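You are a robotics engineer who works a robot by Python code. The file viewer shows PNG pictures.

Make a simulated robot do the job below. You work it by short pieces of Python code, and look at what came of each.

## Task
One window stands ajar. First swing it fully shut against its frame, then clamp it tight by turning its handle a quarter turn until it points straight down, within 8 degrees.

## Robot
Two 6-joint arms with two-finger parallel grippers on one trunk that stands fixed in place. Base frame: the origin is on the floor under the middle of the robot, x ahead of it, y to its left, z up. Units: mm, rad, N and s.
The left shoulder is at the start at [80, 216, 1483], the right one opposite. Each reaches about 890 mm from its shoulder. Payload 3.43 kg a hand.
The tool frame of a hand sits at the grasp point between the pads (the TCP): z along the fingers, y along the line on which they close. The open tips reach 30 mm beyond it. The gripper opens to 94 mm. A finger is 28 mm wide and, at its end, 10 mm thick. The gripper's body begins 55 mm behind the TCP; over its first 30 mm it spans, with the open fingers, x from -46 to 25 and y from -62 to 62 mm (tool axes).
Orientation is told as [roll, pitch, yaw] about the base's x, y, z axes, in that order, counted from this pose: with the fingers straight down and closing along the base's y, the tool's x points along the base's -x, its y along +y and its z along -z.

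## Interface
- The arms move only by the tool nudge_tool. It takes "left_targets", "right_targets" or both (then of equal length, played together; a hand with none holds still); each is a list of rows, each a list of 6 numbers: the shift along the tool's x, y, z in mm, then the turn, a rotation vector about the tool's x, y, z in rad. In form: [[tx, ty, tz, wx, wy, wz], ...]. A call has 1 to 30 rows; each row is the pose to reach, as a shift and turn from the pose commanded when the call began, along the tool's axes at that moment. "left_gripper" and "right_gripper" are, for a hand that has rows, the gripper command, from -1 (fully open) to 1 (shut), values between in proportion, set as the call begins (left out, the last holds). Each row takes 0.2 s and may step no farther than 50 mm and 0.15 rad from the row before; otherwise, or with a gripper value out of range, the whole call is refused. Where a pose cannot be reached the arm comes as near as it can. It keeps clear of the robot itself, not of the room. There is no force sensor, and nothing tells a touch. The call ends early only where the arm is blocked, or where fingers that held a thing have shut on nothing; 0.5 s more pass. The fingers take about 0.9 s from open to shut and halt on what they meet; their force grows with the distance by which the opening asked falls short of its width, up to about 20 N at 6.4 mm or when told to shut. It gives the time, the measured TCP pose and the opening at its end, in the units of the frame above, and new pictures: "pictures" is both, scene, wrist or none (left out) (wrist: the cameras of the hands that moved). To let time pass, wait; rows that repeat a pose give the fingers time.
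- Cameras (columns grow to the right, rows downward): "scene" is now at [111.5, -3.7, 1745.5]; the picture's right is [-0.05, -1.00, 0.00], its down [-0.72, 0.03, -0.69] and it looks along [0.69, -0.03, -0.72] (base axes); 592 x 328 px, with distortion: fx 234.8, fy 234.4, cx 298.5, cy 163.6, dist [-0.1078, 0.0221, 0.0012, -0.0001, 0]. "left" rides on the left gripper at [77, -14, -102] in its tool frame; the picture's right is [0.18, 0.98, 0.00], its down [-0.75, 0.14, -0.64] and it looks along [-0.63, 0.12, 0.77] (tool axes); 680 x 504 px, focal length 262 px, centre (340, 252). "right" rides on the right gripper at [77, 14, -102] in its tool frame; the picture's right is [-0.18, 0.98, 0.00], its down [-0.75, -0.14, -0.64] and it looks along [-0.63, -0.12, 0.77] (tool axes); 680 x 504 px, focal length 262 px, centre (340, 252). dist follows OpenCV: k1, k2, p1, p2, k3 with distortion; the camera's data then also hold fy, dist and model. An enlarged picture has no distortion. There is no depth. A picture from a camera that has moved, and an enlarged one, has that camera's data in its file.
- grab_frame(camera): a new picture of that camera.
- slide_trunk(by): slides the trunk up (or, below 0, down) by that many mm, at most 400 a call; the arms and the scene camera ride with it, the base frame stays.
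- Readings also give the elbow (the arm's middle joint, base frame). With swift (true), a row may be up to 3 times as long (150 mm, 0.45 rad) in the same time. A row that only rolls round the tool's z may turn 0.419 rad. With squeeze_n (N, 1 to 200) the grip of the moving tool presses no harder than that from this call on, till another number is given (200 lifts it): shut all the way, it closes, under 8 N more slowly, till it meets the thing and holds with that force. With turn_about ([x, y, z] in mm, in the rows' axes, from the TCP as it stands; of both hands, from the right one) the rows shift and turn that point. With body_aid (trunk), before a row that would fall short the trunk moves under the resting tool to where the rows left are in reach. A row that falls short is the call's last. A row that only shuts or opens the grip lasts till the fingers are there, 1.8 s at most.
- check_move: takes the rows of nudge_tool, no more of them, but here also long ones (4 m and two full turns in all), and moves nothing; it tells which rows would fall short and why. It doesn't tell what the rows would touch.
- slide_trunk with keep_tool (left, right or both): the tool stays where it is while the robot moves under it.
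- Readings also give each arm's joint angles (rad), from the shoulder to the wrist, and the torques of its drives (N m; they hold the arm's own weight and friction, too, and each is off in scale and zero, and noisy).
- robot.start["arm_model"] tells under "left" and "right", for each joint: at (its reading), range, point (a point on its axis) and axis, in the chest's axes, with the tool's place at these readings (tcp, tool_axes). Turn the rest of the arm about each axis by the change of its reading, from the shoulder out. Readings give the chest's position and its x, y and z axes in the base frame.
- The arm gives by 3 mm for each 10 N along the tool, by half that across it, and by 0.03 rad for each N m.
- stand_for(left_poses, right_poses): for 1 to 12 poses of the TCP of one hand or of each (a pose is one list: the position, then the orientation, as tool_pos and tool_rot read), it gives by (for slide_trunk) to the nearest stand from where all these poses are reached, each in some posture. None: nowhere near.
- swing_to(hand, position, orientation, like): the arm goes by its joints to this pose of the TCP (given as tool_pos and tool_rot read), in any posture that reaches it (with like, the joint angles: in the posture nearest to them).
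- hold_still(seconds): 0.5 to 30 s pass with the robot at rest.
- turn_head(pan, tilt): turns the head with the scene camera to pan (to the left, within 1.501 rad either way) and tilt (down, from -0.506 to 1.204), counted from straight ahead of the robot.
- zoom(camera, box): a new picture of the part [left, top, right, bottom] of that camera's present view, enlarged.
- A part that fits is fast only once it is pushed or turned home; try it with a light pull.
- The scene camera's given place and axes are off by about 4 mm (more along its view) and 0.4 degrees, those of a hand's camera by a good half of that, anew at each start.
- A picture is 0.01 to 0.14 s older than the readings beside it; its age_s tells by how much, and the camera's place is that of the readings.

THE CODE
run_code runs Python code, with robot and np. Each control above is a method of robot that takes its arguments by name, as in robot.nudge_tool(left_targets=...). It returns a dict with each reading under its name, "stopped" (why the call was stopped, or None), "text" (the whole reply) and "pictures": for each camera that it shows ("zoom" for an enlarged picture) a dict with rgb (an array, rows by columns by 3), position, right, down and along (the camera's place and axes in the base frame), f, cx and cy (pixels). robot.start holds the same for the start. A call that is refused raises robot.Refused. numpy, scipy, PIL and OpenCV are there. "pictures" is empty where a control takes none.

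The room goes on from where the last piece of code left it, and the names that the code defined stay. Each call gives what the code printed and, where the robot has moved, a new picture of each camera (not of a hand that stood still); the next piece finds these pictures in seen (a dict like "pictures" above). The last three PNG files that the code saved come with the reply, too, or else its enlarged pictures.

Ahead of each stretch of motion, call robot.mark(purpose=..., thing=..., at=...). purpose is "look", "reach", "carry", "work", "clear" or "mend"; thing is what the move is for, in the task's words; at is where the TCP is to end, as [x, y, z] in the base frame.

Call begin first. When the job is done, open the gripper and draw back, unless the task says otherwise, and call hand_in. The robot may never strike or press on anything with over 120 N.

Request:
begin()

```text
The code runs in /workdir/runs/start0.
clock: 0.0
left_tool_pos: [683.8, 214.9, 1170.1]
left_tool_rot: [-0.001, 0.0, 0.0]
left_opening: 93.8
left_joint angles: [0.0, 0.86, 0.0, 1.148, 0.0, -2.009, 0.0]
left_joint torques: [1.51, 13.96, 2.54, 8.57, -0.19, 0.1, -0.15]
left_elbow: [378.6, 213.8, 1275.2]
right_tool_pos: [682.4, -216.4, 1161.9]
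right_tool_rot: [-0.002, 0.0, -0.001]
right_opening: 94.1
right_joint angles: [0.0, 0.85, 0.0, 1.138, 0.0, -1.99, 0.0]
right_joint torques: [-0.31, 22.91, 0.69, 8.96, -0.27, -0.21, -0.06]
right_elbow: [376.2, -219.4, 1274.5]
trunk travel left (down, up): [-815.0, 25.0]
chest position: [1.1, -0.5, 1483.8]
chest axes: [[1.0, 0.0, -0.0004], [0.0, 1.0, 0.0], [0.0004, 0.0, 1.0]]
head pan, tilt: [-0.045, 0.81]
at 0 s; pictures: scene, right, left
```

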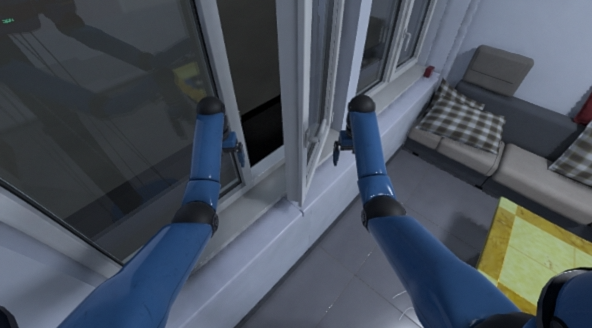

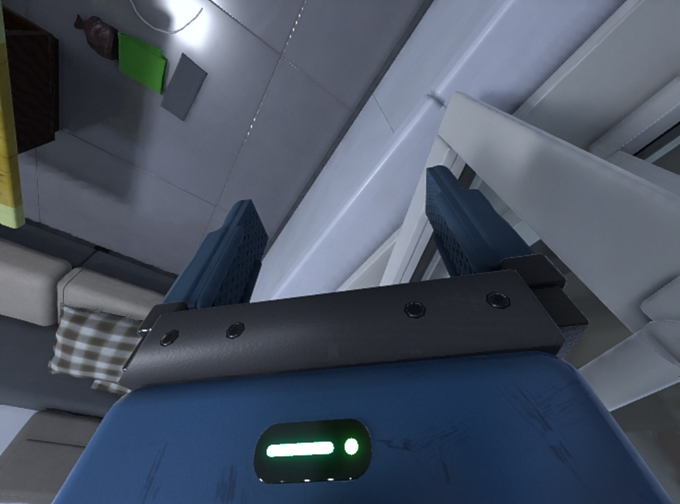

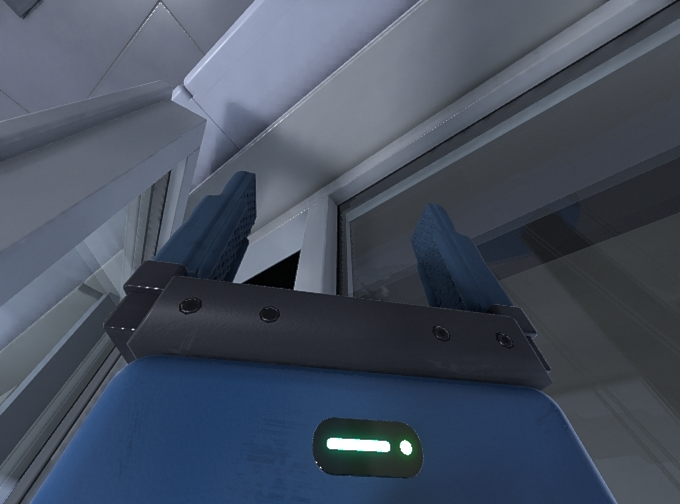

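```python
import numpy as np, json
from PIL import Image
print(robot.start.keys())
for k,v in robot.start.items():
    if k not in('pictures','text'): print(k,v)
for k,p in robot.start['pictures'].items():
    print(k,{a:b for a,b in p.items() if a!='rgb'})
z=robot.zoom(camera='scene',box=[200,0,420,240])
p=z['pictures']['zoom']; print({a:b for a,b in p.items() if a!='rgb'},p['rgb'].shape)
Image.fromarray(p['rgb']).save('a.png')
Image.fromarray(robot.start['pictures']['scene']['rgb']).resize((1776,984),Image.LANCZOS).save('b.png')
```

```text
dict_keys(['stopped', 'text', 'clock', 'left_tool_pos', 'left_tool_rot', 'left_opening', 'left_joint angles', 'left_joint torques', 'left_elbow', 'right_tool_pos', 'right_tool_rot', 'right_opening', 'right_joint angles', 'right_joint torques', 'right_elbow', 'trunk travel left (down, up)', 'chest position', 'chest axes', 'head pan, tilt', 'pictures', 'arm_model'])
stopped None
clock 0.0
left_tool_pos [683.8, 214.9, 1170.1]
left_tool_rot [-0.001, 0.0, 0.0]
left_opening 93.8
left_joint angles [0.0, 0.86, 0.0, 1.148, 0.0, -2.009, 0.0]
left_joint torques [1.51, 13.96, 2.54, 8.57, -0.19, 0.1, -0.15]
left_elbow [378.6, 213.8, 1275.2]
right_tool_pos [682.4, -216.4, 1161.9]
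right_tool_rot [-0.002, 0.0, -0.001]
right_opening 94.1
right_joint angles [0.0, 0.85, 0.0, 1.138, 0.0, -1.99, 0.0]
right_joint torques [-0.31, 22.91, 0.69, 8.96, -0.27, -0.21, -0.06]
right_elbow [376.2, -219.4, 1274.5]
trunk travel left (down, up) [-815.0, 25.0]
chest position [1.1, -0.5, 1483.8]
chest axes [[1.0, 0.0, -0.0004], [0.0, 1.0, 0.0], [0.0004, 0.0, 1.0]]
head pan, tilt [-0.045, 0.81]
arm_model {'left': {'at': [0.00017, 0.85975, 0.0, 1.14878, 0.00017, -2.00835, 0.00035], 'range': [[-1.8675, 1.8675], [-1.15192, 2.16421], [0.0, 0.0], [0.03491, 2.56563], [-2.86234, 2.86234], [-2.00713, 2.00713], [-3.00197, 3.00197]], 'point': [[79.4, 215.6, 102.1], [79.5, 215.6, 0.2], [161.9, 215.6, -70.7], [378.3, 215.7, -208.2], [486.0, 215.7, -198.6], [681.6, 215.7, -107.0], [681.6, 215.7, -177.0]], 'axis': [[-0.0004, 0.0, 1.0], [0.0002, -1.0, 0.0], [0.0, 0.0, 0.0], [0.0002, -1.0, 0.0], [-0.9056, -0.0001, -0.4241], [0.0001, -1.0, 0.0002], [-0.0004, 0.0002, 1.0]], 'slides': [False, False, False, False, False, False, False], 'tcp': [681.7, 215.7, -312.0], 'tool_axes': [[-1.0, -0.0004, -0.0004], [-0.0004, 1.0, -0.0002], [0.0004, -0.0002, -1.0]]}, 'right': {'at': [0.0, 0.85067, 0.0, 1.13865, 0.0, -1.9895, 0.00035], 'range': [[-1.8675, 1.8675], [-1.15192, 2.16421], [0.0, 0.0], [0.03491, 2.56563], [-2.86234, 2.86234], [-2.00713, 2.00713], [-3.00197, 3.00197]], 'point': [[79.4, -215.6, 102.1], [79.5, -215.6, 0.2], [161.2, -215.6, -71.4], [376.4, -215.6, -210.8], [484.3, -215.7, -203.3], [681.6, -215.7, -115.5], [681.6, -215.7, -185.5]], 'axis': [[0.0004, 0.0, -1.0], [-0.0001, -1.0, 0.0], [0.0, 0.0, 0.0], [-0.0001, -1.0, 0.0], [0.9135, -0.0001, 0.4068], [0.0, -1.0, -0.0001], [0.0003, 0.0001, -1.0]], 'slides': [False, False, False, False, False, False, False], 'tcp': [681.7, -215.7, -320.5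], 'tool_axes': [[-1.0, 0.0004, -0.0003], [0.0004, 1.0, 0.0001], [0.0003, 0.0001, -1.0]]}}
scene {'position': array([ 111.5,   -3.7, 1745.5]), 'right': array([-0.0461, -0.9989,  0.    ]), 'down': array([-0.7237,  0.0334, -0.6893]), 'along': array([ 0.6886, -0.0318, -0.7245]), 'f': 234.8, 'cx': 298.5, 'cy': 163.6, 'fy': 234.4, 'dist': array([-1.078e-01,  2.210e-02,  1.200e-03, -1.000e-04,  0.000e+00]), 'model': 'radial', 'age_s': 0.026}
right {'position': array([ 603.8, -202.8, 1264.3]), 'right': array([1.848e-01, 9.827e-01, 1.000e-04]), 'down': array([ 0.7529, -0.1416,  0.6428]), 'along': array([ 0.6317, -0.1187, -0.766 ]), 'f': 261.6, 'cx': 340.0, 'cy': 252.0, 'age_s': 0.023}
left {'position': array([ 605.6,  200.1, 1273.8]), 'right': array([-1.834e-01,  9.830e-01, -6.000e-04]), 'down': array([0.7532, 0.141 , 0.6425]), 'along': array([ 0.6317,  0.1174, -0.7663]), 'f': 261.6, 'cx': 340.0, 'cy': 252.0, 'age_s': 0.033}
{'position': array([ 111.5,   -3.7, 1745.5]), 'right': array([-0.0461, -0.9989,  0.    ]), 'down': array([-0.7237,  0.0334, -0.6893]), 'along': array([ 0.6886, -0.0318, -0.7245]), 'f': 298.5, 'cx': 279.3, 'cy': 226.9, 'age_s': 0.026} (328, 592, 3)
at 0 s; pictures: a.png, b.png
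```

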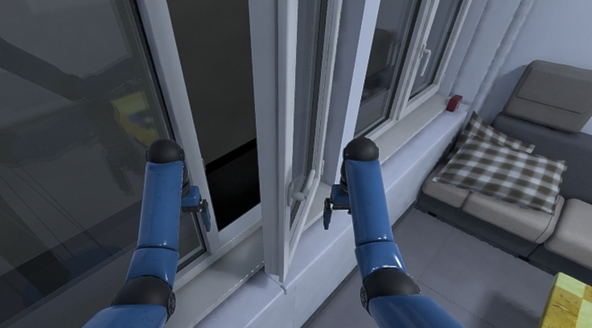

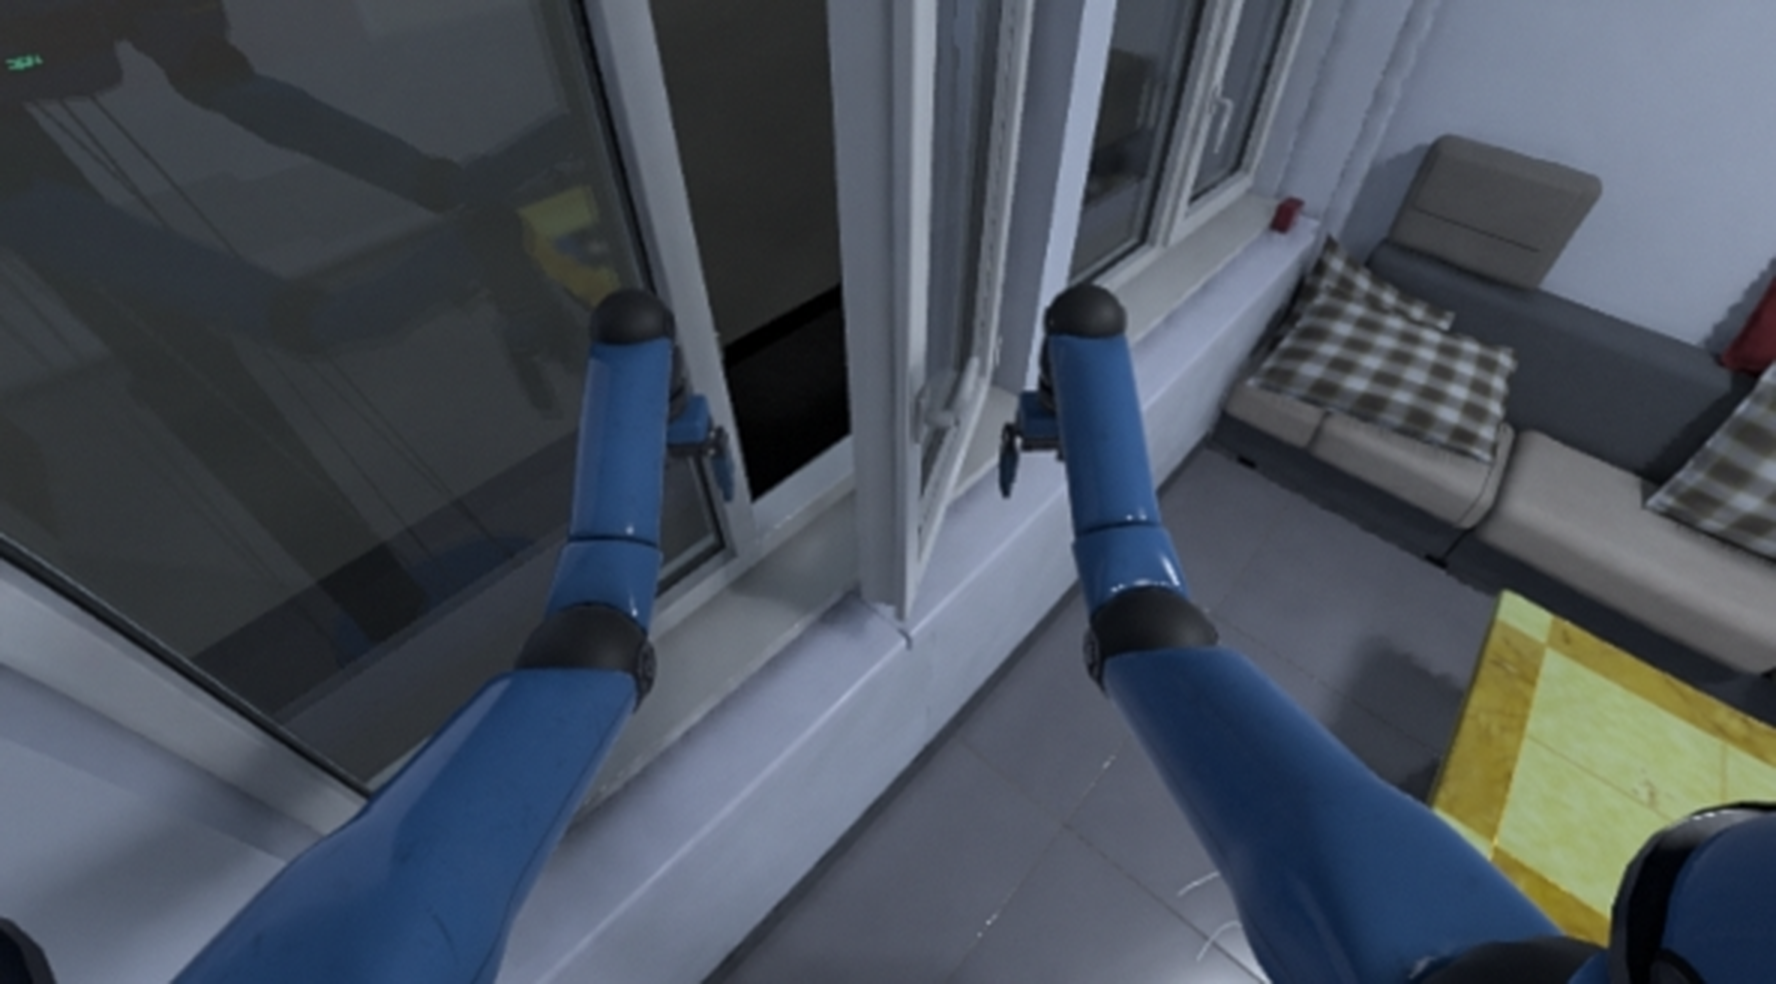

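```python
def zz(cam,box,name,scale=2):
    z=robot.zoom(camera=cam,box=box); p=z['pictures']['zoom']
    im=Image.fromarray(p['rgb']); im=im.resize((im.width*scale,im.height*scale),Image.LANCZOS); im.save(name)
    print(name,{a:b for a,b in p.items() if a!='rgb'},p['rgb'].shape)
    return p
s0=robot.start['pictures']
z1=zz('scene',[270,105,360,155],'a.png')
z2=zz('scene',[220,150,340,220],'b.png')
z3=zz('right',[400,60,680,440],'c.png')
```

```text
a.png {'position': array([ 111.5,   -3.7, 1745.5]), 'right': array([-0.0461, -0.9989,  0.    ]), 'down': array([-0.7237,  0.0334, -0.6893]), 'along': array([ 0.6886, -0.0318, -0.7245]), 'f': 1509.0, 'cx': 187.7, 'cy': 383.3, 'age_s': 0.026} (328, 592, 3)
b.png {'position': array([ 111.5,   -3.7, 1745.5]), 'right': array([-0.0461, -0.9989,  0.    ]), 'down': array([-0.7237,  0.0334, -0.6893]), 'along': array([ 0.6886, -0.0318, -0.7245]), 'f': 1081.2, 'cx': 383.3, 'cy': 63.6, 'age_s': 0.026} (328, 592, 3)
c.png {'position': array([ 603.8, -202.8, 1264.3]), 'right': array([1.848e-01, 9.827e-01, 1.000e-04]), 'down': array([ 0.7529, -0.1416,  0.6428]), 'along': array([ 0.6317, -0.1187, -0.766 ]), 'f': 346.9, 'cx': 229.1, 'cy': 254.7, 'age_s': 0.023} (504, 680, 3)
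at 0 s; pictures: a.png, b.png, c.png
```

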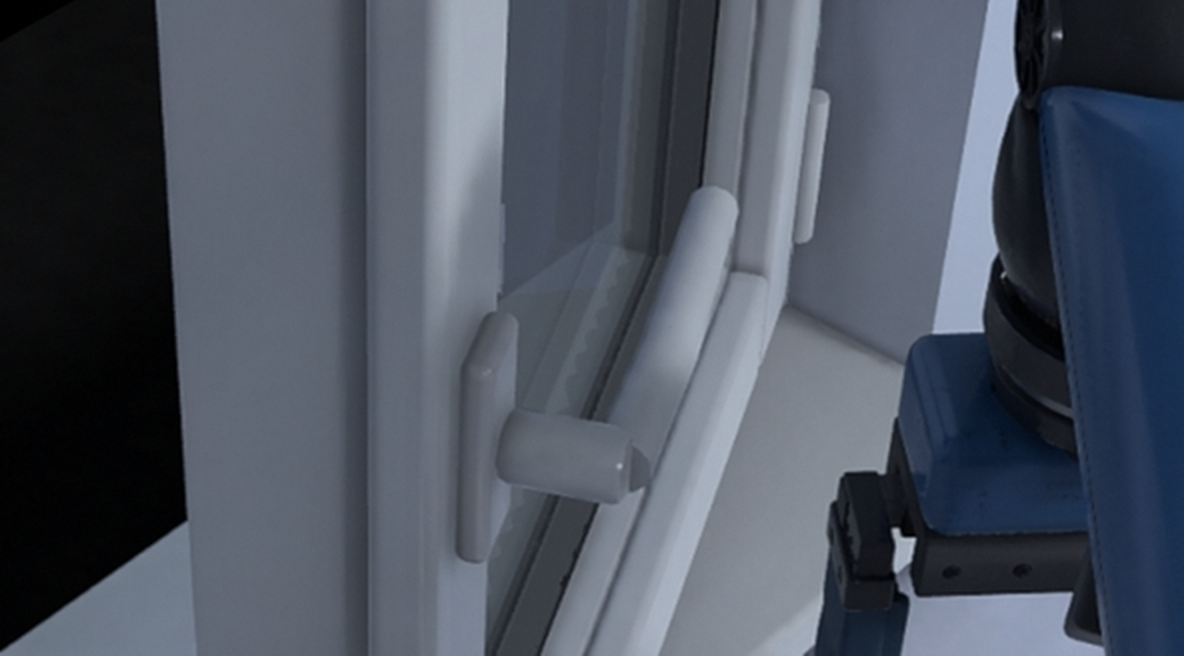

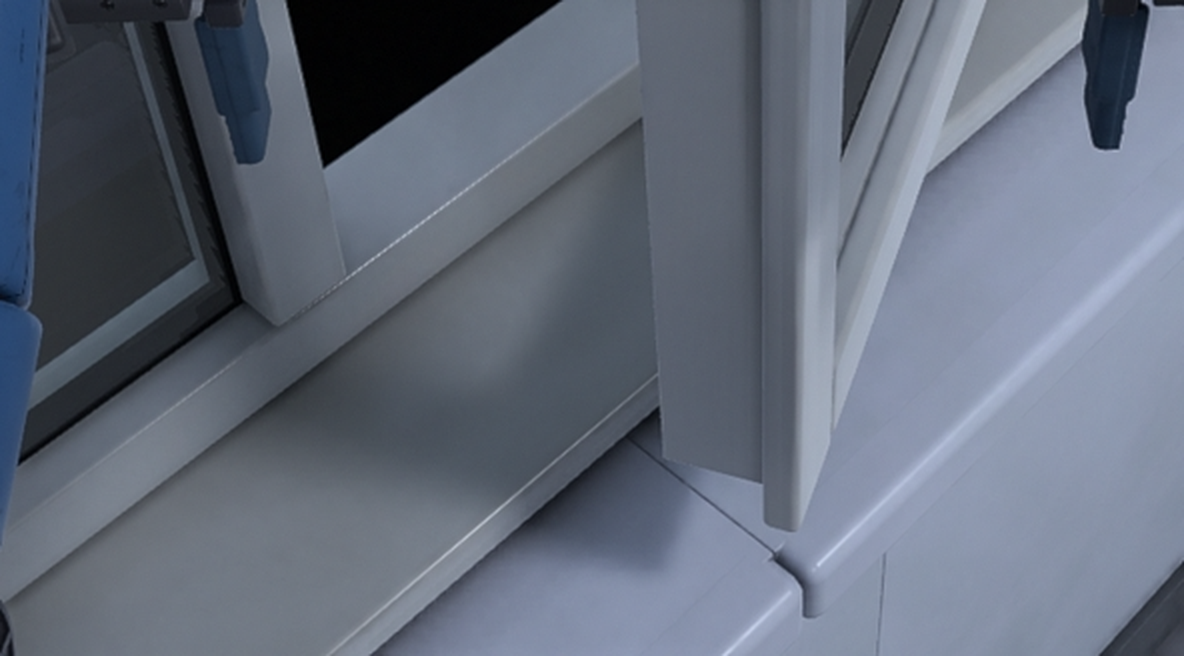

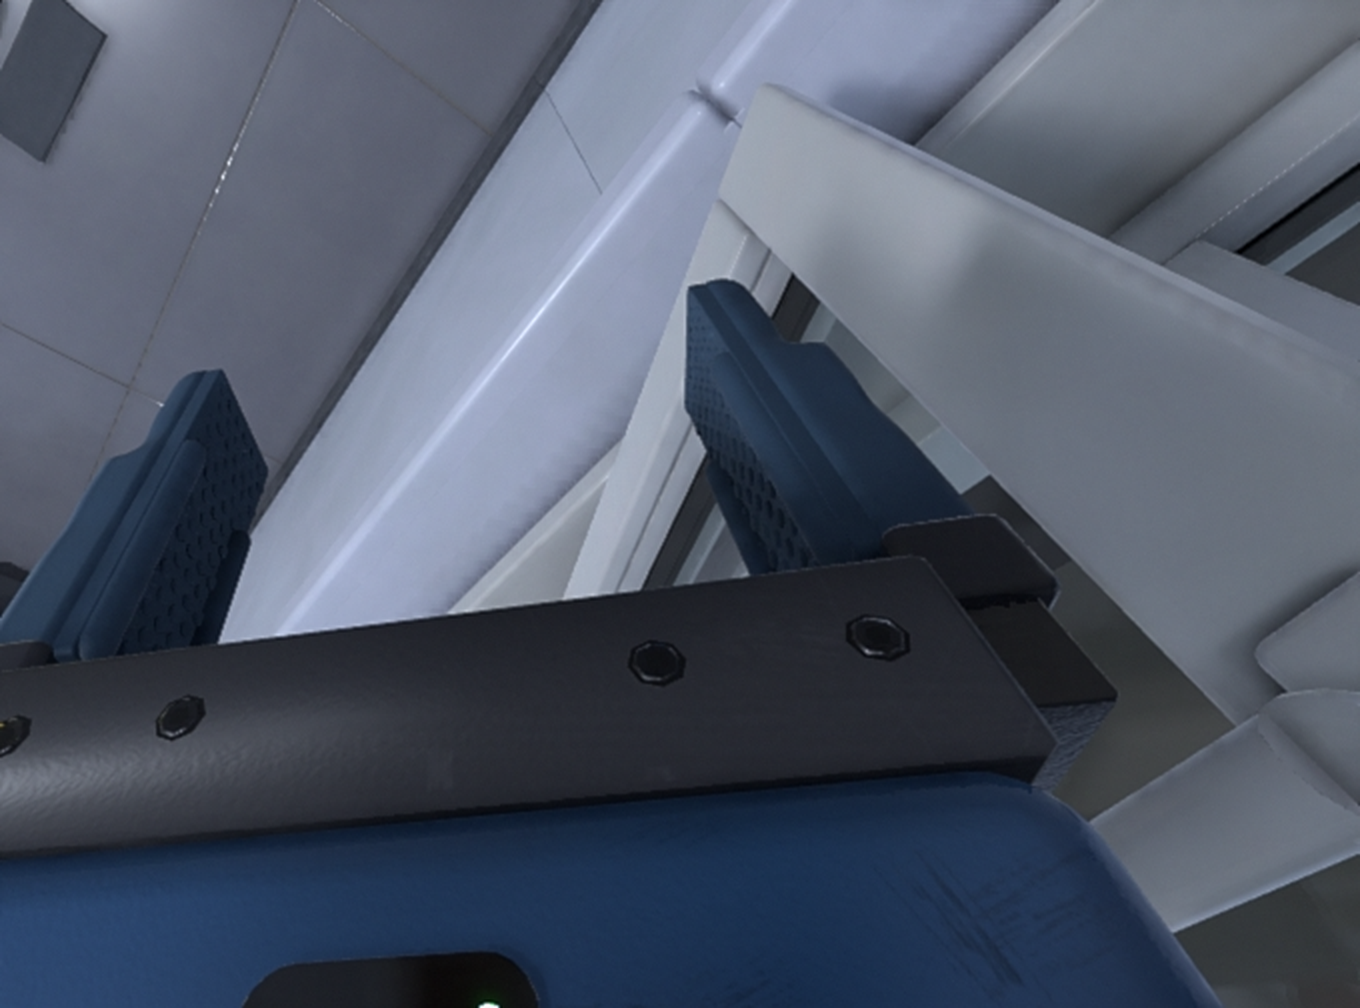

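```python
import cv2
def ray(p,u,v,scale=1):
    u=(u+0.5)/scale-0.5 if scale!=1 else u; v=(v+0.5)/scale-0.5 if scale!=1 else v
    if 'dist' in p and p['dist'] is not None:
        K=np.array([[p['f'],0,p['cx']],[0,p.get('fy',p['f']),p['cy']],[0,0,1]])
        x,y=cv2.undistortPoints(np.array([[[u,v]]],float),K,np.array(p['dist']))[0,0]
    else: x=(u-p['cx'])/p['f']; y=(v-p['cy'])/p['f']
    d=x*p['right']+y*p['down']+p['along']
    return np.array(p['position'],float),d/np.linalg.norm(d)
def tri(*rs):
    A=np.zeros((3,3));b=np.zeros(3)
    for o,d in rs:
        M=np.eye(3)-np.outer(d,d);A+=M;b+=M@o
    X=np.linalg.solve(A,b)
    return X.round(1),[round(float(np.linalg.norm(np.cross(X-o,d))),1) for o,d in rs]
def proj(p,X,scale=1):
    d=np.array(X,float)-p['position']; x=d@p['right']/(d@p['along']); y=d@p['down']/(d@p['along'])
    if 'dist' in p and p['dist'] is not None:
        k1,k2,p1,p2,k3=p['dist'];r2=x*x+y*y;f=1+k1*r2+k2*r2*r2+k3*r2**3
        x,y=x*f+2*p1*x*y+p2*(r2+2*x*x),y*f+p1*(r2+2*y*y)+2*p2*x*y
    u=p['cx']+p['f']*x; v=p['cy']+p.get('fy',p['f'])*y
    return np.array([(u+.5)*scale-.5,(v+.5)*scale-.5])
def onz(r,z):
    o,d=r; return (o+d*(z-o[2])/d[2]).round(1)
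print('sash foot',tri(ray(z2,797,529,2),ray(z3,762,84,2)))
print('sill notch',tri(ray(z2,800,580,2),ray(z3,700,92,2)))
print('stile/rail bottom',tri(ray(z2,832,432,2),ray(z3,719,197,2)))
print('mullion foot L',tri(ray(z2,277,326,2),ray(z3,1197,240,2)))
z4=zz('left',[130,50,400,300],'a.png')
z5=zz('right',[560,270,680,440],'b.png')
z6=zz('scene',[350,0,450,100],'c.png')
```

```text
sash foot (array([701.2, -49.7, 830.5]), [5.4, 5.4])
sill notch (array([718.4, -56.9, 750.3]), [10.1, 10.1])
stile/rail bottom (array([755.5, -70.6, 834.2]), [5.7, 5.7])
mullion foot L (array([839.8, 223.5, 829.2]), [6.3, 6.3])
a.png {'position': array([ 605.6,  200.1, 1273.8]), 'right': array([-1.834e-01,  9.830e-01, -6.000e-04]), 'down': array([0.7532, 0.141 , 0.6425]), 'along': array([ 0.6317,  0.1174, -0.7663]), 'f': 527.3, 'cx': 491.2, 'cy': 407.2, 'age_s': 0.033} (504, 680, 3)
b.png {'position': array([ 603.8, -202.8, 1264.3]), 'right': array([1.848e-01, 9.827e-01, 1.000e-04]), 'down': array([ 0.7529, -0.1416,  0.6428]), 'along': array([ 0.6317, -0.1187, -0.766 ]), 'f': 775.4, 'cx': -328.0, 'cy': -53.4, 'age_s': 0.023} (504, 680, 3)
c.png {'position': array([ 111.5,   -3.7, 1745.5]), 'right': array([-0.0461, -0.9989,  0.    ]), 'down': array([-0.7237,  0.0334, -0.6893]), 'along': array([ 0.6886, -0.0318, -0.7245]), 'f': 660.7, 'cx': -13.0, 'cy': 509.9, 'age_s': 0.026} (328, 592, 3)
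at 0 s; pictures: a.png, b.png, c.png
```

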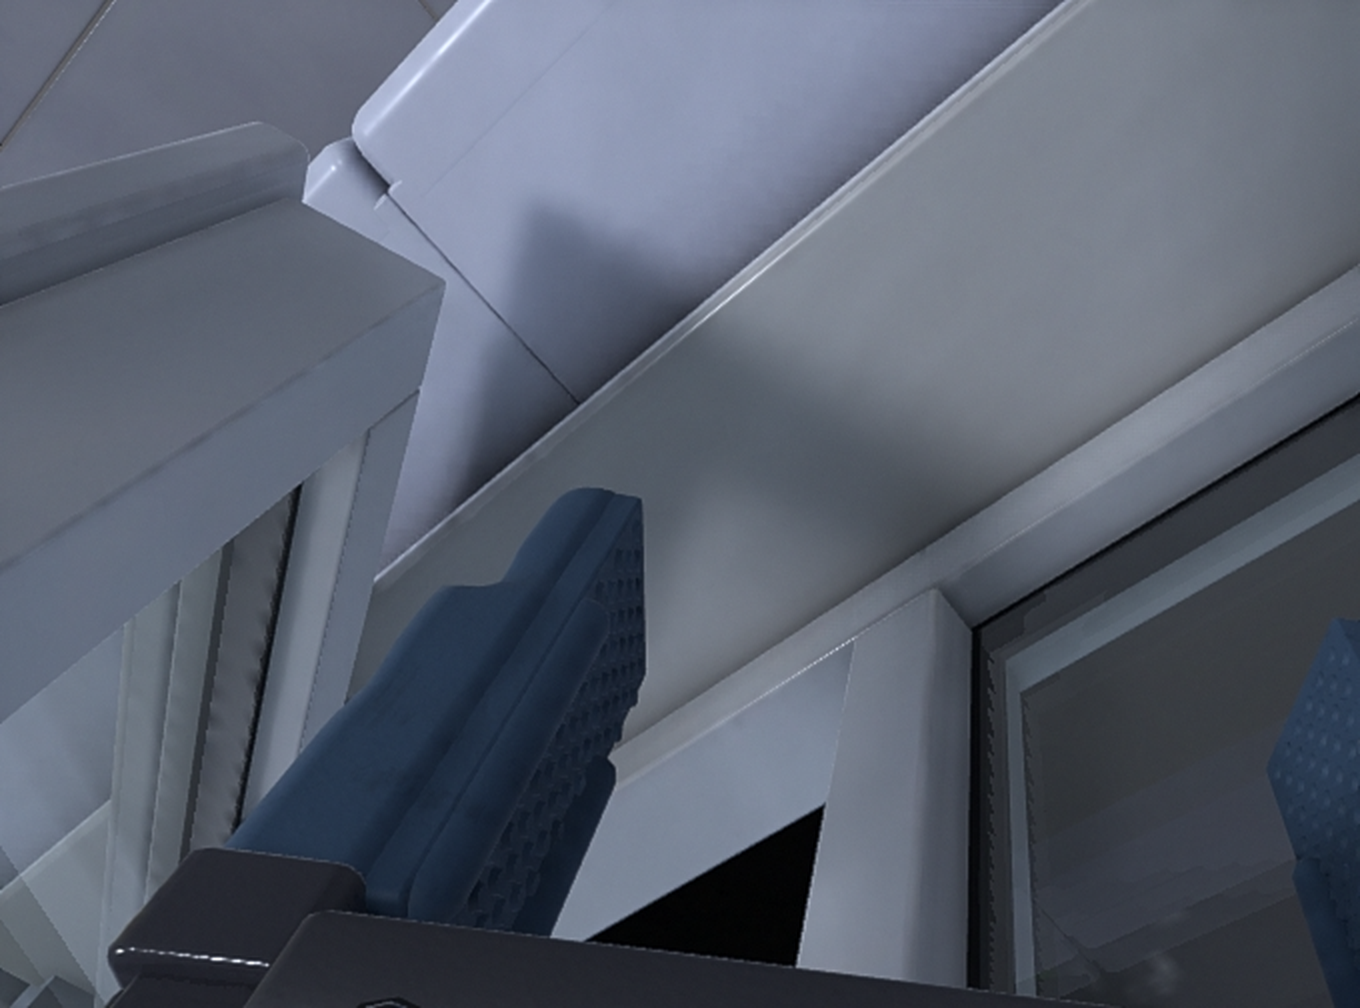

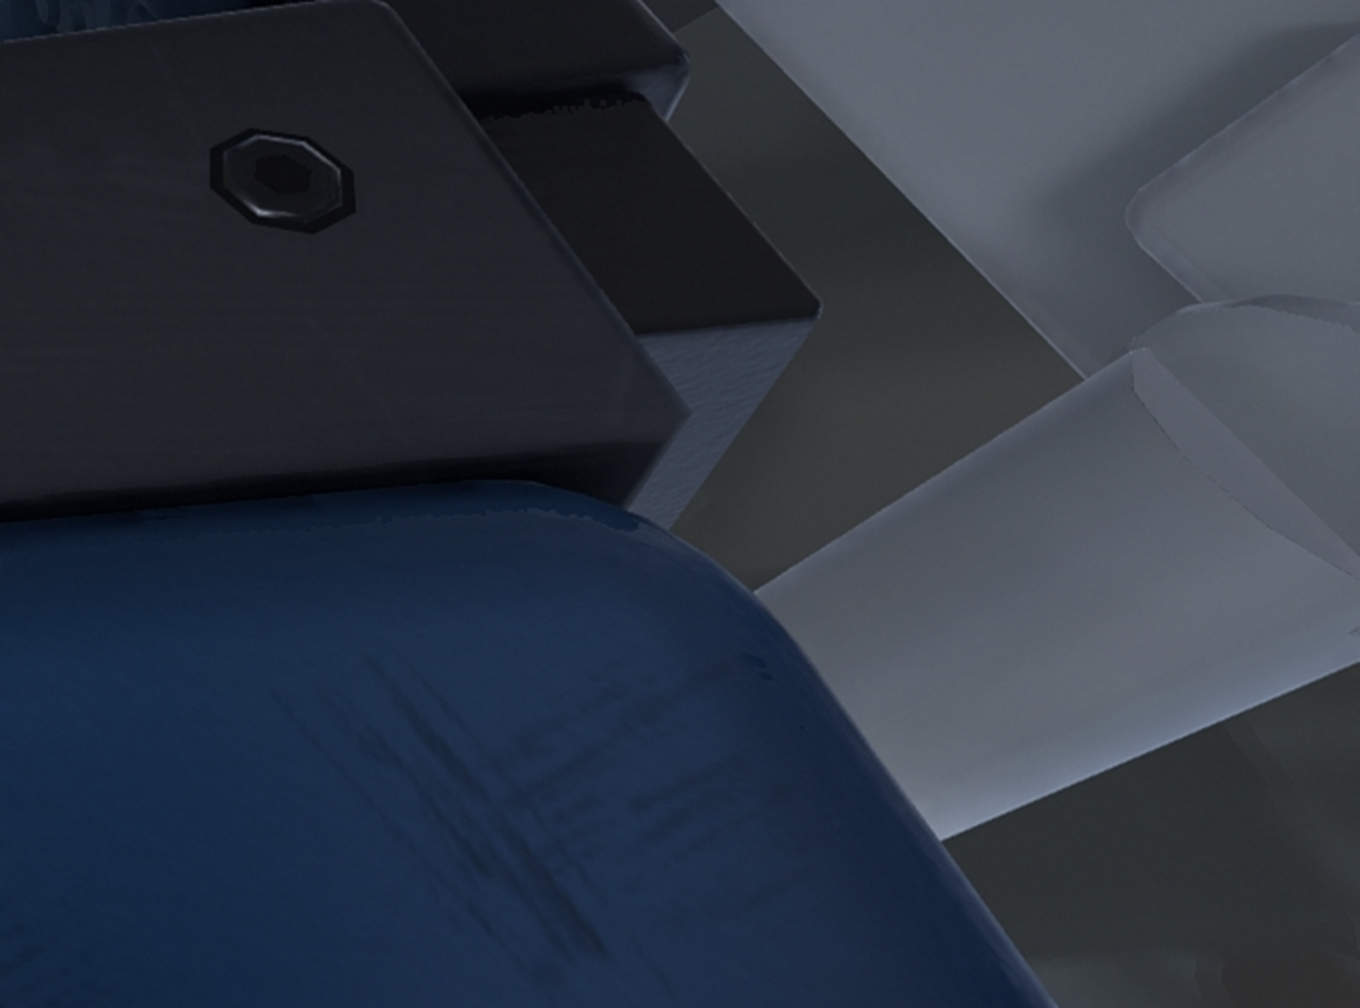

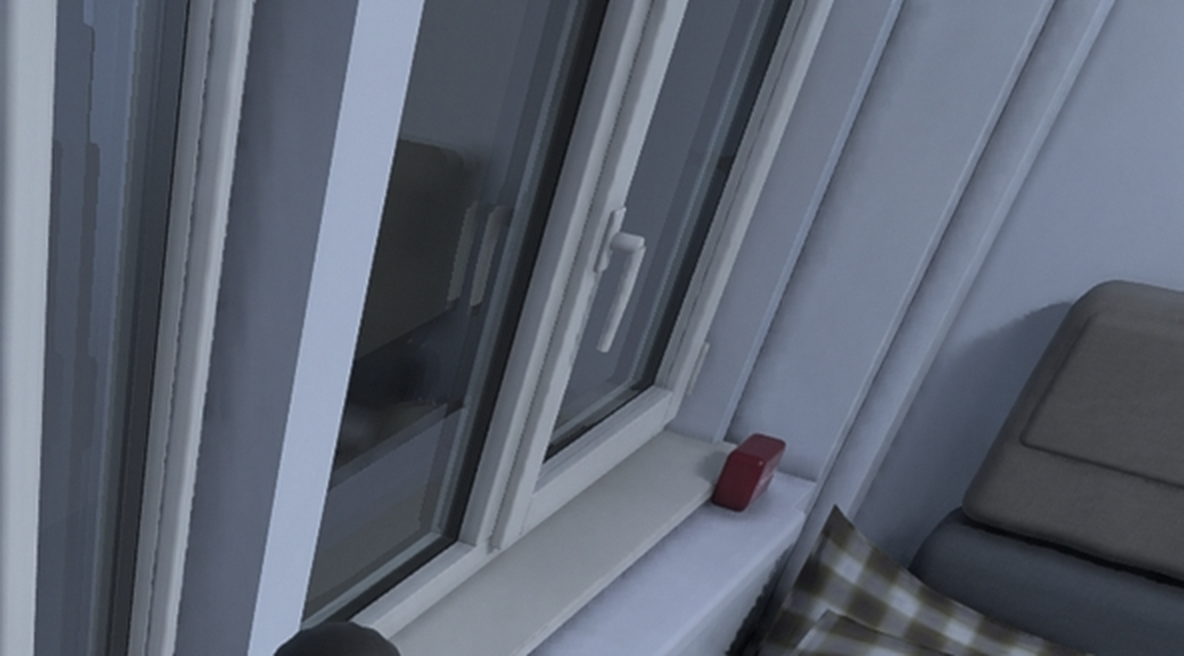

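```python
print('sash foot',tri(ray(z2,797,529,2),ray(z3,764,84,2),ray(z4,262,122,2)))
print('sash foot LR',tri(ray(z3,764,84,2),ray(z4,262,122,2)))
print('sash back foot',tri(ray(z2,663,458,2),ray(z4,445,282,2)))
print('mullion foot L',tri(ray(z2,277,326,2),ray(z3,1197,240,2),ray(z4,936,588,2)))
print('mullion foot L LR',tri(ray(z3,1197,240,2),ray(z4,936,588,2)))
print('mullion foot L SL',tri(ray(z2,277,326,2),ray(z4,936,588,2)))
print('mullion foot R',tri(ray(z2,346,275,2),ray(z4,853,640,2)))
print('mullion foot back',tri(ray(z2,243,301,2),ray(z4,974,629,2)))
print('mullion foot backR',tri(ray(z2,324,168,2),ray(z4,826,803,2)))
print('notch',tri(ray(z2,772,558,2),ray(z3,737,121,2),ray(z4,388,190,2)))
print('notch LR',tri(ray(z3,737,121,2),ray(z4,388,190,2)))
# directions
for z in (835,):
  print('frame edge scene',onz(ray(z2,20,462,2),z),onz(ray(z2,346,275,2),z),onz(ray(z2,637,63,2),z))
  print('frame edge left',onz(ray(z4,1358,320,2),z),onz(ray(z4,853,640,2),z),onz(ray(z4,620,785,2),z))
for z in (825,):
  print('sash bottom right',onz(ray(z3,762,86,2),z),onz(ray(z3,719,197,2),z),onz(ray(z3,563,598,2),z))
  print('sash bottom scene',onz(ray(z2,799,527,2),z),onz(ray(z2,985,0,2),z),onz(ray(z1,758,365,2),z),onz(ray(z1,781,305,2),z))
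```

```text
sash foot (array([704.5, -47.3, 823.4]), [5.1, 5.9, 1.9])
sash foot LR (array([703.4, -48.3, 817.3]), [2.9, 2.9])
sash back foot (array([742.2,  19.9, 842.9]), [0.5, 0.5])
mullion foot L (array([839.1, 222.2, 830.7]), [6.2, 6.4, 1.0])
mullion foot L LR (array([838. , 221.4, 827. ]), [3.2, 3.2])
mullion foot L SL (array([827.5, 220.1, 853.9]), [0.1, 0.1])
mullion foot R (array([860.1, 187. , 854.4]), [0.2, 0.2])
mullion foot back (array([844.4, 239.9, 854.7]), [0.4, 0.4])
mullion foot backR (array([887.7, 188.9, 923.5]), [9.8, 9.8])
notch (array([736.9, -37.7, 750.3]), [3.8, 4.4, 0.6])
notch LR (array([736.5, -39.3, 746. ]), [2.0, 2.0])
frame edge scene [760.8 345.2 835. ] [876.6 191.  835. ] [1033.8   31.6  835. ]
frame edge left [693.1 364.8 835. ] [871.7 186.5 835. ] [982.4  74.3 835. ]
sash bottom right [699.5 -52.1 825. ] [754.2 -72.2 825. ] [1088.5 -195.7  825. ]
sash bottom scene [710.5 -47.3 825. ] [1089.7 -184.7  825. ] [1245.2 -240.4  825. ] [1291.2 -258.   825. ]
at 0 s; pictures: none, as the robot has not moved
```

```python
def onplane(r,P,n):
    o,d=r; return (o+d*((np.array(P)-o)@n)/(d@n)).round(1)
a=np.radians(-20.2); us=np.array([np.cos(a),np.sin(a),0]); ns=np.array([np.sin(a),-np.cos(a),0])
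P0=np.array([701,-50,0])
print('plate bottom inner corner',onplane(ray(z5,1128,215,2),P0+ns*10,ns),onplane(ray(z5,1358,35,2),P0+ns*10,ns))
print('tri',tri(ray(z5,1128,215,2),ray(z1,507,508,2)))
print('stile inner edge',onplane(ray(z5,1085,378,2),P0,ns),onplane(ray(z3,719,197,2),P0,ns))
print('stile outer edge',onplane(ray(z3,1358,385,2),P0,ns),onplane(ray(z3,770,84,2),P0,ns))
for off in (35,40,45,50):
    print(off,'lever edges',[onplane(ray(z5,u,v,2),P0+ns*off,ns) for u,v in [(755,592),(1130,350),(942,838),(1358,662)]])
for z in (1220,1230,1240,1250):
    print(z,'hub base',onz(ray(z1,503,445,2),z),'hub end',onz(ray(z1,632,465,2),z),'tip',onz(ray(z1,715,200,2),z))
print('hinge',[onz(ray(z1,803,240,2),z) for z in (860,880,900,920)])
print('hinge top',[onz(ray(z1,820,93,2),z) for z in (960,980,1000,1020)])
```

```text
plate bottom inner corner [ 735.6  -73.4 1180.9] [ 716.   -66.2 1179.9]
tri (array([ 742.7,  -69.1, 1180.3]), [3.3, 3.3])
stile inner edge [ 755.5  -70.1 1184.5] [756.3 -70.4 818.7]
stile outer edge [ 699.4  -49.4 1149.8] [698.6 -49.1 828.4]
35 lever edges [array([ 756.2, -107.6, 1200.5]), array([ 722.1,  -95.1, 1200.3]), array([ 755.3, -107.3, 1220. ]), array([ 725.7,  -96.4, 1220.5])]
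40 lever edges [array([ 750.8, -111. , 1202.8]), array([ 717.9,  -98.8, 1202.6]), array([ 750. , -110.6, 1221.6]), array([ 721.4, -100.1, 1222. ])]
45 lever edges [array([ 745.5, -114.3, 1205. ]), array([ 713.8, -102.6, 1204.8]), array([ 744.6, -114. , 1223.1]), array([ 717.1, -103.9, 1223.6])]
50 lever edges [array([ 740.1, -117.7, 1207.3]), array([ 709.6, -106.4, 1207.1]), array([ 739.3, -117.4, 1224.7]), array([ 712.8, -107.6, 1225.1])]
1220 hub base [ 728.2  -66.2 1220. ] hub end [ 718.5  -99.8 1220. ] tip [ 835.2 -136.5 1220. ]
1230 hub base [ 716.5  -65.  1230. ] hub end [ 706.9  -98.  1230. ] tip [ 821.5 -133.9 1230. ]
1240 hub base [ 704.7  -63.8 1240. ] hub end [ 695.4  -96.2 1240. ] tip [ 807.7 -131.4 1240. ]
1250 hub base [ 693.   -62.6 1250. ] hub end [ 683.8  -94.3 1250. ] tip [ 793.9 -128.9 1250. ]
hinge [array([1296.5, -266.1,  860. ]), array([1269.8, -260.1,  880. ]), array([1243. , -254.2,  900. ]), array([1216.3, -248.3,  920. ])]
hinge top [array([1272.8, -260.1,  960. ]), array([1243.2, -253.6,  980. ]), array([1213.6, -247.1, 1000. ]), array([1184.1, -240.5, 1020. ])]
at 0 s; pictures: none, as the robot has not moved
```

```python
from scipy.spatial.transform import Rotation as Rot, Slerp
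from scipy.optimize import least_squares
R0=np.diag([-1.,1,-1])
def rpy2R(r): return Rot.from_euler('xyz',r).as_matrix()@R0
def R2rpy(R): return Rot.from_matrix(R@R0.T).as_euler('xyz')
M=robot.start['arm_model']['right']
def fk(q,chest):
    R=np.eye(3);t=np.zeros(3);pts=[]
    for i in range(7):
        p=np.array(M['point'][i]);ax=np.array(M['axis'][i])
        pts.append(R@p+t+chest)
        Ri=Rot.from_rotvec(ax*(q[i]-M['at'][i])).as_matrix()
        t=t+R@(p-Ri@p);R=R@Ri
    return R@np.array(M['tcp'])+t+chest,R@np.array(M['tool_axes']).T,np.array(pts)
idx=[0,1,3,4,5,6]
def ik(P,R,chest,q0):
    lo=np.array(M['range'])[idx,0];hi=np.array(M['range'])[idx,1]
    def f(x):
        q=np.zeros(7);q[idx]=x;p,r,_=fk(q,chest)
        return np.r_[p-P,200*Rot.from_matrix(r@R.T).as_rotvec()]
    s=least_squares(f,np.clip(np.array(q0)[idx],lo+1e-4,hi-1e-4),bounds=(lo,hi))
    q=np.zeros(7);q[idx]=s.x;return q,np.linalg.norm(s.fun)
def Rz(a): return Rot.from_rotvec([0,0,a]).as_matrix()
def toolR(yaw):
    z=np.array([np.cos(yaw),np.sin(yaw),0]);y=np.array([0,0,1.]);return np.c_[np.cross(y,z),y,z]
H=np.array([1272,-260,0.]);hub=np.array([728,-60,1213.])+ns*40
for L in (65,80):
 for dz in (-150,-200,-250):
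  ch=np.array([1.1,-.5,1483.8+dz]);q=[0,.8,0,1.1,1.4,-1.4,0]
  G=hub+us*L+ns*8;Rg=toolR(np.radians(69.8))
  poses=[(G+ns*80,Rg),(G,Rg)]
  for th in (12,25,26): poses.append((H+Rz(-np.radians(th))@(G-H),Rz(-np.radians(th))@Rg))
  hc=H+Rz(-np.radians(25))@(hub-H);Gc,Rc=poses[-2]
  for ro in (45,90):
    Q=Rot.from_rotvec(Rc[:,2]*np.radians(ro)).as_matrix();poses.append((hc+Q@(Gc-hc),Q@Rc))
  print(L,dz)
  for P,R in poses:
    q,e=ik(P,R,ch,q);print('  ',P.round(),q.round(2),round(e,1),fk(q,ch)[2][3].round())
print(robot.stand_for(right_poses=[list(map(float,np.r_[P,R2rpy(R)])) for P,R in poses])['text'])
```

```text
65 -150
   [ 745. -203. 1213.] [ 0.29  0.91  0.    1.01  1.55 -1.51  0.35] 0.0 [ 376. -305. 1140.]
   [ 772. -127. 1213.] [ 0.17  0.95  0.    0.93  1.51 -1.39  0.31] 0.0 [ 392. -268. 1152.]
   [ 811.  -27. 1213.] [-0.03  0.91  0.    1.    1.35 -1.02  0.4 ] 0.0 [ 390. -208. 1142.]
   [ 875.   71. 1213.] [-0.22  1.14  0.    0.53  1.41 -0.57  0.19] 0.0 [ 418. -142. 1217.]
   [ 881.   78. 1213.] [-0.23  1.2   0.    0.41  1.5  -0.54  0.08] 0.0 [ 423. -136. 1238.]
   [ 862.   85. 1167.] [-0.24  1.07  0.    0.53  1.52 -0.54  0.85] 0.0 [ 407. -136. 1194.]
   [ 829.  117. 1148.] [-0.3   0.93  0.    0.76  1.34 -0.49  1.83] 0.0 [ 379. -123. 1147.]
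65 -200
   [ 745. -203. 1213.] [ 0.29  0.96  0.    1.07  1.54 -1.52  0.46] 0.0 [ 385. -308. 1107.]
   [ 772. -127. 1213.] [ 0.17  1.    0.    0.99  1.49 -1.4   0.42] 0.0 [ 400. -270. 1118.]
   [ 811.  -27. 1213.] [-0.03  0.97  0.    1.05  1.29 -1.05  0.53] 0.0 [ 400. -208. 1108.]
   [ 875.   71. 1213.] [-0.22  1.16  0.    0.65  1.22 -0.61  0.42] 0.0 [ 420. -141. 1174.]
   [ 881.   78. 1213.] [-0.23  1.2   0.    0.56  1.25 -0.57  0.37] 0.0 [ 423. -136. 1188.]
   [ 862.   85. 1167.] [-0.24  1.07  0.    0.69  1.26 -0.57  1.15] 0.0 [ 407. -136. 1143.]
   [ 829.  117. 1148.] [-0.3   0.95  0.    0.88  1.11 -0.54  2.09] 0.0 [ 382. -122. 1103.]
65 -250
   [ 745. -203. 1213.] [ 0.29  1.03  0.    1.09  1.54 -1.52  0.55] 0.0 [ 396. -311. 1079.]
   [ 772. -127. 1213.] [ 0.17  1.06  0.    1.02  1.48 -1.41  0.52] 0.0 [ 411. -271. 1090.]
   [ 811.  -27. 1213.] [-0.03  1.03  0.    1.08  1.24 -1.08  0.63] 0.0 [ 411. -207. 1080.]
   [ 875.   71. 1213.] [-0.22  1.22  0.    0.69  1.09 -0.65  0.58] 0.0 [ 425. -140. 1143.]
   [ 881.   78. 1213.] [-0.23  1.25  0.    0.62  1.11 -0.61  0.54] 0.0 [ 427. -135. 1155.]
   [ 862.   85. 1167.] [-0.24  1.11  0.    0.77  1.1  -0.62  1.34] 0.0 [ 412. -135. 1106.]
   [ 829.  117. 1148.] [-0.3   0.99  0.    0.96  0.96 -0.6   2.28] 0.0 [ 389. -119. 1066.]
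80 -150
   [ 759. -208. 1213.] [ 0.29  0.97  0.    0.89  1.55 -1.51  0.29] 0.0 [ 386. -309. 1159.]
   [ 787. -133. 1213.] [ 0.17  1.01  0.    0.8   1.53 -1.39  0.24] 0.0 [ 403. -271. 1174.]
   [ 824.  -35. 1213.] [-0.01  0.96  0.    0.9   1.39 -1.02  0.34] 0.0 [ 399. -212. 1158.]
   [ 886.   61. 1213.] [-0.2   1.26  0.    0.28  1.61 -0.58 -0.05] 0.0 [ 430. -146. 1259.]
   [ 891.   67. 1213.] [-0.21  1.29  0.    0.22  1.66 -0.55 -0.11] 4.0 [ 431. -140. 1270.]
   [ 869.   77. 1156.] [-0.23  1.23  0.    0.16  1.85 -0.58  0.46] 0.0 [ 426. -136. 1249.]
   [ 829.  117. 1133.] [-0.29  1.24  0.    0.03  2.07 -0.6   1.  ] 15.4 [ 420. -113. 1252.]
80 -200
   [ 759. -208. 1213.] [ 0.29  1.02  0.    0.95  1.55 -1.52  0.4 ] 0.0 [ 394. -311. 1125.]
   [ 787. -133. 1213.] [ 0.17  1.06  0.    0.87  1.51 -1.4   0.36] 0.0 [ 409. -272. 1138.]
   [ 824.  -35. 1213.] [-0.01  1.01  0.    0.96  1.32 -1.05  0.47] 0.0 [ 407. -212. 1123.]
   [ 886.   61. 1213.] [-0.2   1.23  0.    0.51  1.32 -0.61  0.3 ] 0.0 [ 427. -147. 1196.]
   [ 891.   67. 1213.] [-0.21  1.28  0.    0.39  1.41 -0.56  0.19] 0.0 [ 431. -141. 1217.]
   [ 869.   77. 1156.] [-0.23  1.11  0.    0.59  1.38 -0.57  1.01] 0.0 [ 412. -139. 1155.]
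   [ 829.  117. 1133.] [-0.3   0.94  0.    0.85  1.17 -0.52  2.02] 0.0 [ 381. -122. 1100.]
80 -250
   [ 759. -208. 1213.] [ 0.29  1.08  0.    0.98  1.54 -1.52  0.49] 0.0 [ 403. -314. 1096.]
   [ 787. -133. 1213.] [ 0.17  1.12  0.    0.9   1.49 -1.41  0.45] 0.0 [ 418. -274. 1109.]
   [ 824.  -35. 1213.] [-0.01  1.08  0.    0.99  1.27 -1.07  0.57] 0.0 [ 417. -212. 1095.]
   [ 886.   61. 1213.] [-0.2   1.27  0.    0.57  1.18 -0.64  0.47] 0.0 [ 431. -146. 1162.]
   [ 891.   67. 1213.] [-0.21  1.32  0.    0.48  1.22 -0.59  0.41] 0.0 [ 433. -141. 1178.]
   [ 869.   77. 1156.] [-0.23  1.13  0.    0.69  1.19 -0.6   1.24] 0.0 [ 415. -139. 1113.]
   [ 829.  117. 1133.] [-0.3   0.97  0.    0.94  1.   -0.58  2.23] 0.0 [ 387. -120. 1061.]
solution.py:74: UserWarning: Gimbal lock detected. Setting third angle to zero since it is not possible to uniquely determine all angles.
by: None
at 0 s; pictures: scene
```

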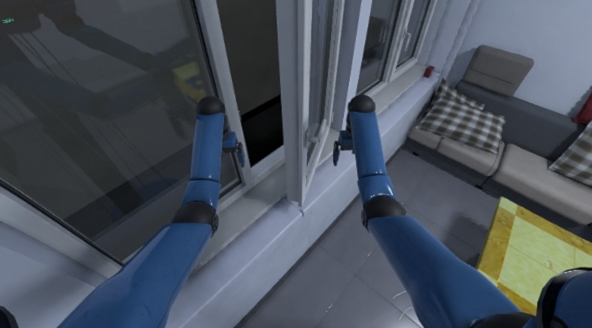

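```python
import warnings; warnings.filterwarnings('ignore')
def mk(L,dy=0):
  G=hub+us*L+ns*8;Rg=toolR(np.radians(69.8+dy))
  poses=[(G+ns*80,Rg),(G,Rg)]
  for th in (12,25,26): poses.append((H+Rz(-np.radians(th))@(G-H),Rz(-np.radians(th))@Rg))
  hc=H+Rz(-np.radians(25))@(hub-H);Gc,Rc=poses[-2];ax=Rz(-np.radians(25))@-ns
  for ro in (45,88):
    Q=Rot.from_rotvec(ax*np.radians(ro)).as_matrix();poses.append((hc+Q@(Gc-hc),Q@Rc))
  return poses
for L in (50,65,80):
    ps=[list(map(float,np.r_[P,R2rpy(R)])) for P,R in mk(L)]
    print(L,[robot.stand_for(right_poses=[p])['by'] for p in ps],robot.stand_for(right_poses=ps)['text'])
```

```text
50 [-200.0, -200.0, -200.0, None, None, -300.0, -300.0] by: None
65 [-200.0, -200.0, -200.0, None, None, None, -300.0] by: None
80 [-200.0, -200.0, -200.0, None, None, None, -300.0] by: None
at 0 s; pictures: scene
```

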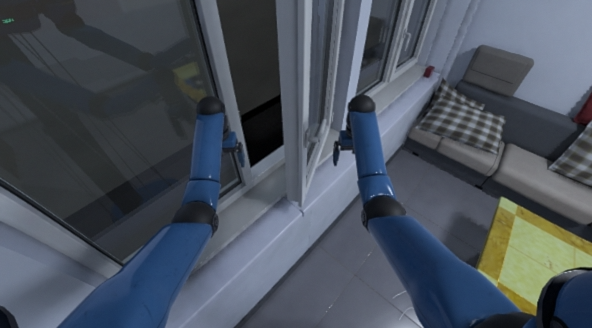

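```python
S=np.array([80.5,-216,0])
def sf(P,R): return robot.stand_for(right_poses=[list(map(float,np.r_[P,R2rpy(R)]))])['by']
for L in (50,65):
    print(L,'rotated away',[sf(S+Rz(-.5)@(P-S),Rz(-.5)@R) for P,R in mk(L)])
    for dy in (-8,-15,-25):
        print(L,dy,[sf(P,R) for P,R in mk(L,dy)],[round(np.linalg.norm((P-205*R[:,2]-S)[:2])) for P,R in mk(L,dy)])
```

```text
50 rotated away [-200.0, -200.0, -200.0, None, None, None, -300.0]
50 -8 [-200.0, -200.0, -200.0, -200.0, None, -200.0, -300.0] [577, 587, 587, 644, 651, 641, 634]
50 -15 [-200.0, -200.0, -200.0, -200.0, -200.0, -200.0, -200.0] [553, 565, 570, 637, 644, 638, 639]
50 -25 [-100.0, -200.0, -200.0, -200.0, -200.0, -200.0, None] [520, 535, 552, 634, 642, 638, 649]
65 rotated away [-200.0, -200.0, -200.0, None, None, None, -300.0]
65 -8 [-200.0, -200.0, -200.0, None, None, -300.0, -300.0] [592, 602, 599, 652, 658, 646, 635]
65 -15 [-200.0, -200.0, -200.0, -200.0, None, -200.0, -200.0] [567, 579, 582, 644, 651, 642, 639]
65 -25 [-200.0, -200.0, -200.0, -200.0, -300.0, -200.0, None] [535, 549, 564, 640, 648, 643, 649]
at 0 s; pictures: scene
```

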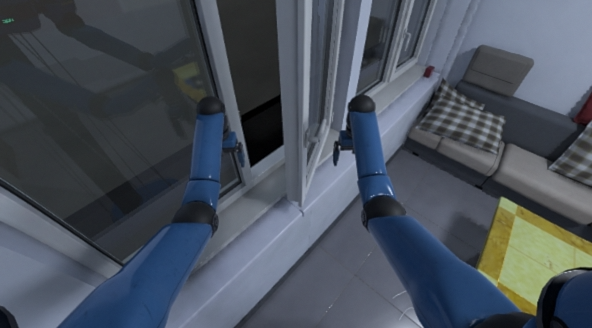

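```python
robot.mark(purpose='reach',thing='window handle',at=[682,-216,932])
r=robot.slide_trunk(by=-230);print(r['text'])
s1=robot.grab_frame(camera='scene')['pictures']['scene']
c=proj(s1,[760,-100,1213]);print(c)
y1=zz('scene',[int(c[0]-50),int(c[1]-28),int(c[0]+50),int(c[1]+28)],'a.png')
c=proj(s1,[1272,-260,900]);print(c)
y2=zz('scene',[int(c[0]-50),int(c[1]-28),int(c[0]+50),int(c[1]+28)],'b.png')
c=proj(s1,[780,80,835]);print(c)
y3=zz('scene',[int(c[0]-70),int(c[1]-40),int(c[0]+70),int(c[1]+40)],'c.png')
```

```text
clock: 3.3
left_tool_pos: [682.3, 215.5, 942.4]
left_tool_rot: [-0.001, 0.0, 0.0]
left_opening: 93.8
left_joint angles: [0.0, 0.86, 0.0, 1.15, 0.0, -2.011, 0.0]
left_joint torques: [0.91, 13.91, 2.53, 8.8, -0.37, 0.27, -0.22]
left_elbow: [377.5, 217.5, 1042.5]
right_tool_pos: [682.3, -216.7, 932.3]
right_tool_rot: [-0.002, 0.0, -0.001]
right_opening: 94.1
right_joint angles: [0.0, 0.852, 0.0, 1.136, 0.0, -1.99, 0.0]
right_joint torques: [-0.28, 22.28, -0.02, 8.42, -0.25, -0.07, -0.04]
right_elbow: [377.5, -217.6, 1043.5]
trunk travel left (down, up): [-585.0, 255.0]
chest position: [0.7, -1.4, 1253.5]
chest axes: [[1.0, 0.0, 0.0], [0.0, 1.0, 0.0], [0.0, 0.0, 1.0]]
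head pan, tilt: [-0.045, 0.81]
[321.32144386  72.81398535]
a.png {'position': array([ 110.9,   -3.7, 1515.5]), 'right': array([-0.0461, -0.9989,  0.    ]), 'down': array([-0.7234,  0.0334, -0.6896]), 'along': array([ 0.6889, -0.0318, -0.7242]), 'f': 1273.4, 'cx': 168.1, 'cy': 677.1, 'age_s': 0.035} (328, 592, 3)
[335.82836421  85.59384372]
b.png {'position': array([ 110.9,   -3.7, 1515.5]), 'right': array([-0.0461, -0.9989,  0.    ]), 'down': array([-0.7234,  0.0334, -0.6896]), 'along': array([ 0.6889, -0.0318, -0.7242]), 'f': 1281.3, 'cx': 88.1, 'cy': 606.2, 'age_s': 0.035} (328, 592, 3)
[270.28891393 160.6615663 ]
c.png {'position': array([ 110.9,   -3.7, 1515.5]), 'right': array([-0.0461, -0.9989,  0.    ]), 'down': array([-0.7234,  0.0334, -0.6896]), 'along': array([ 0.6889, -0.0318, -0.7242]), 'f': 939.5, 'cx': 414.0, 'cy': 179.1, 'age_s': 0.035} (328, 592, 3)
at 3 s; pictures: scene, right, left, a.png, b.png, c.png
```

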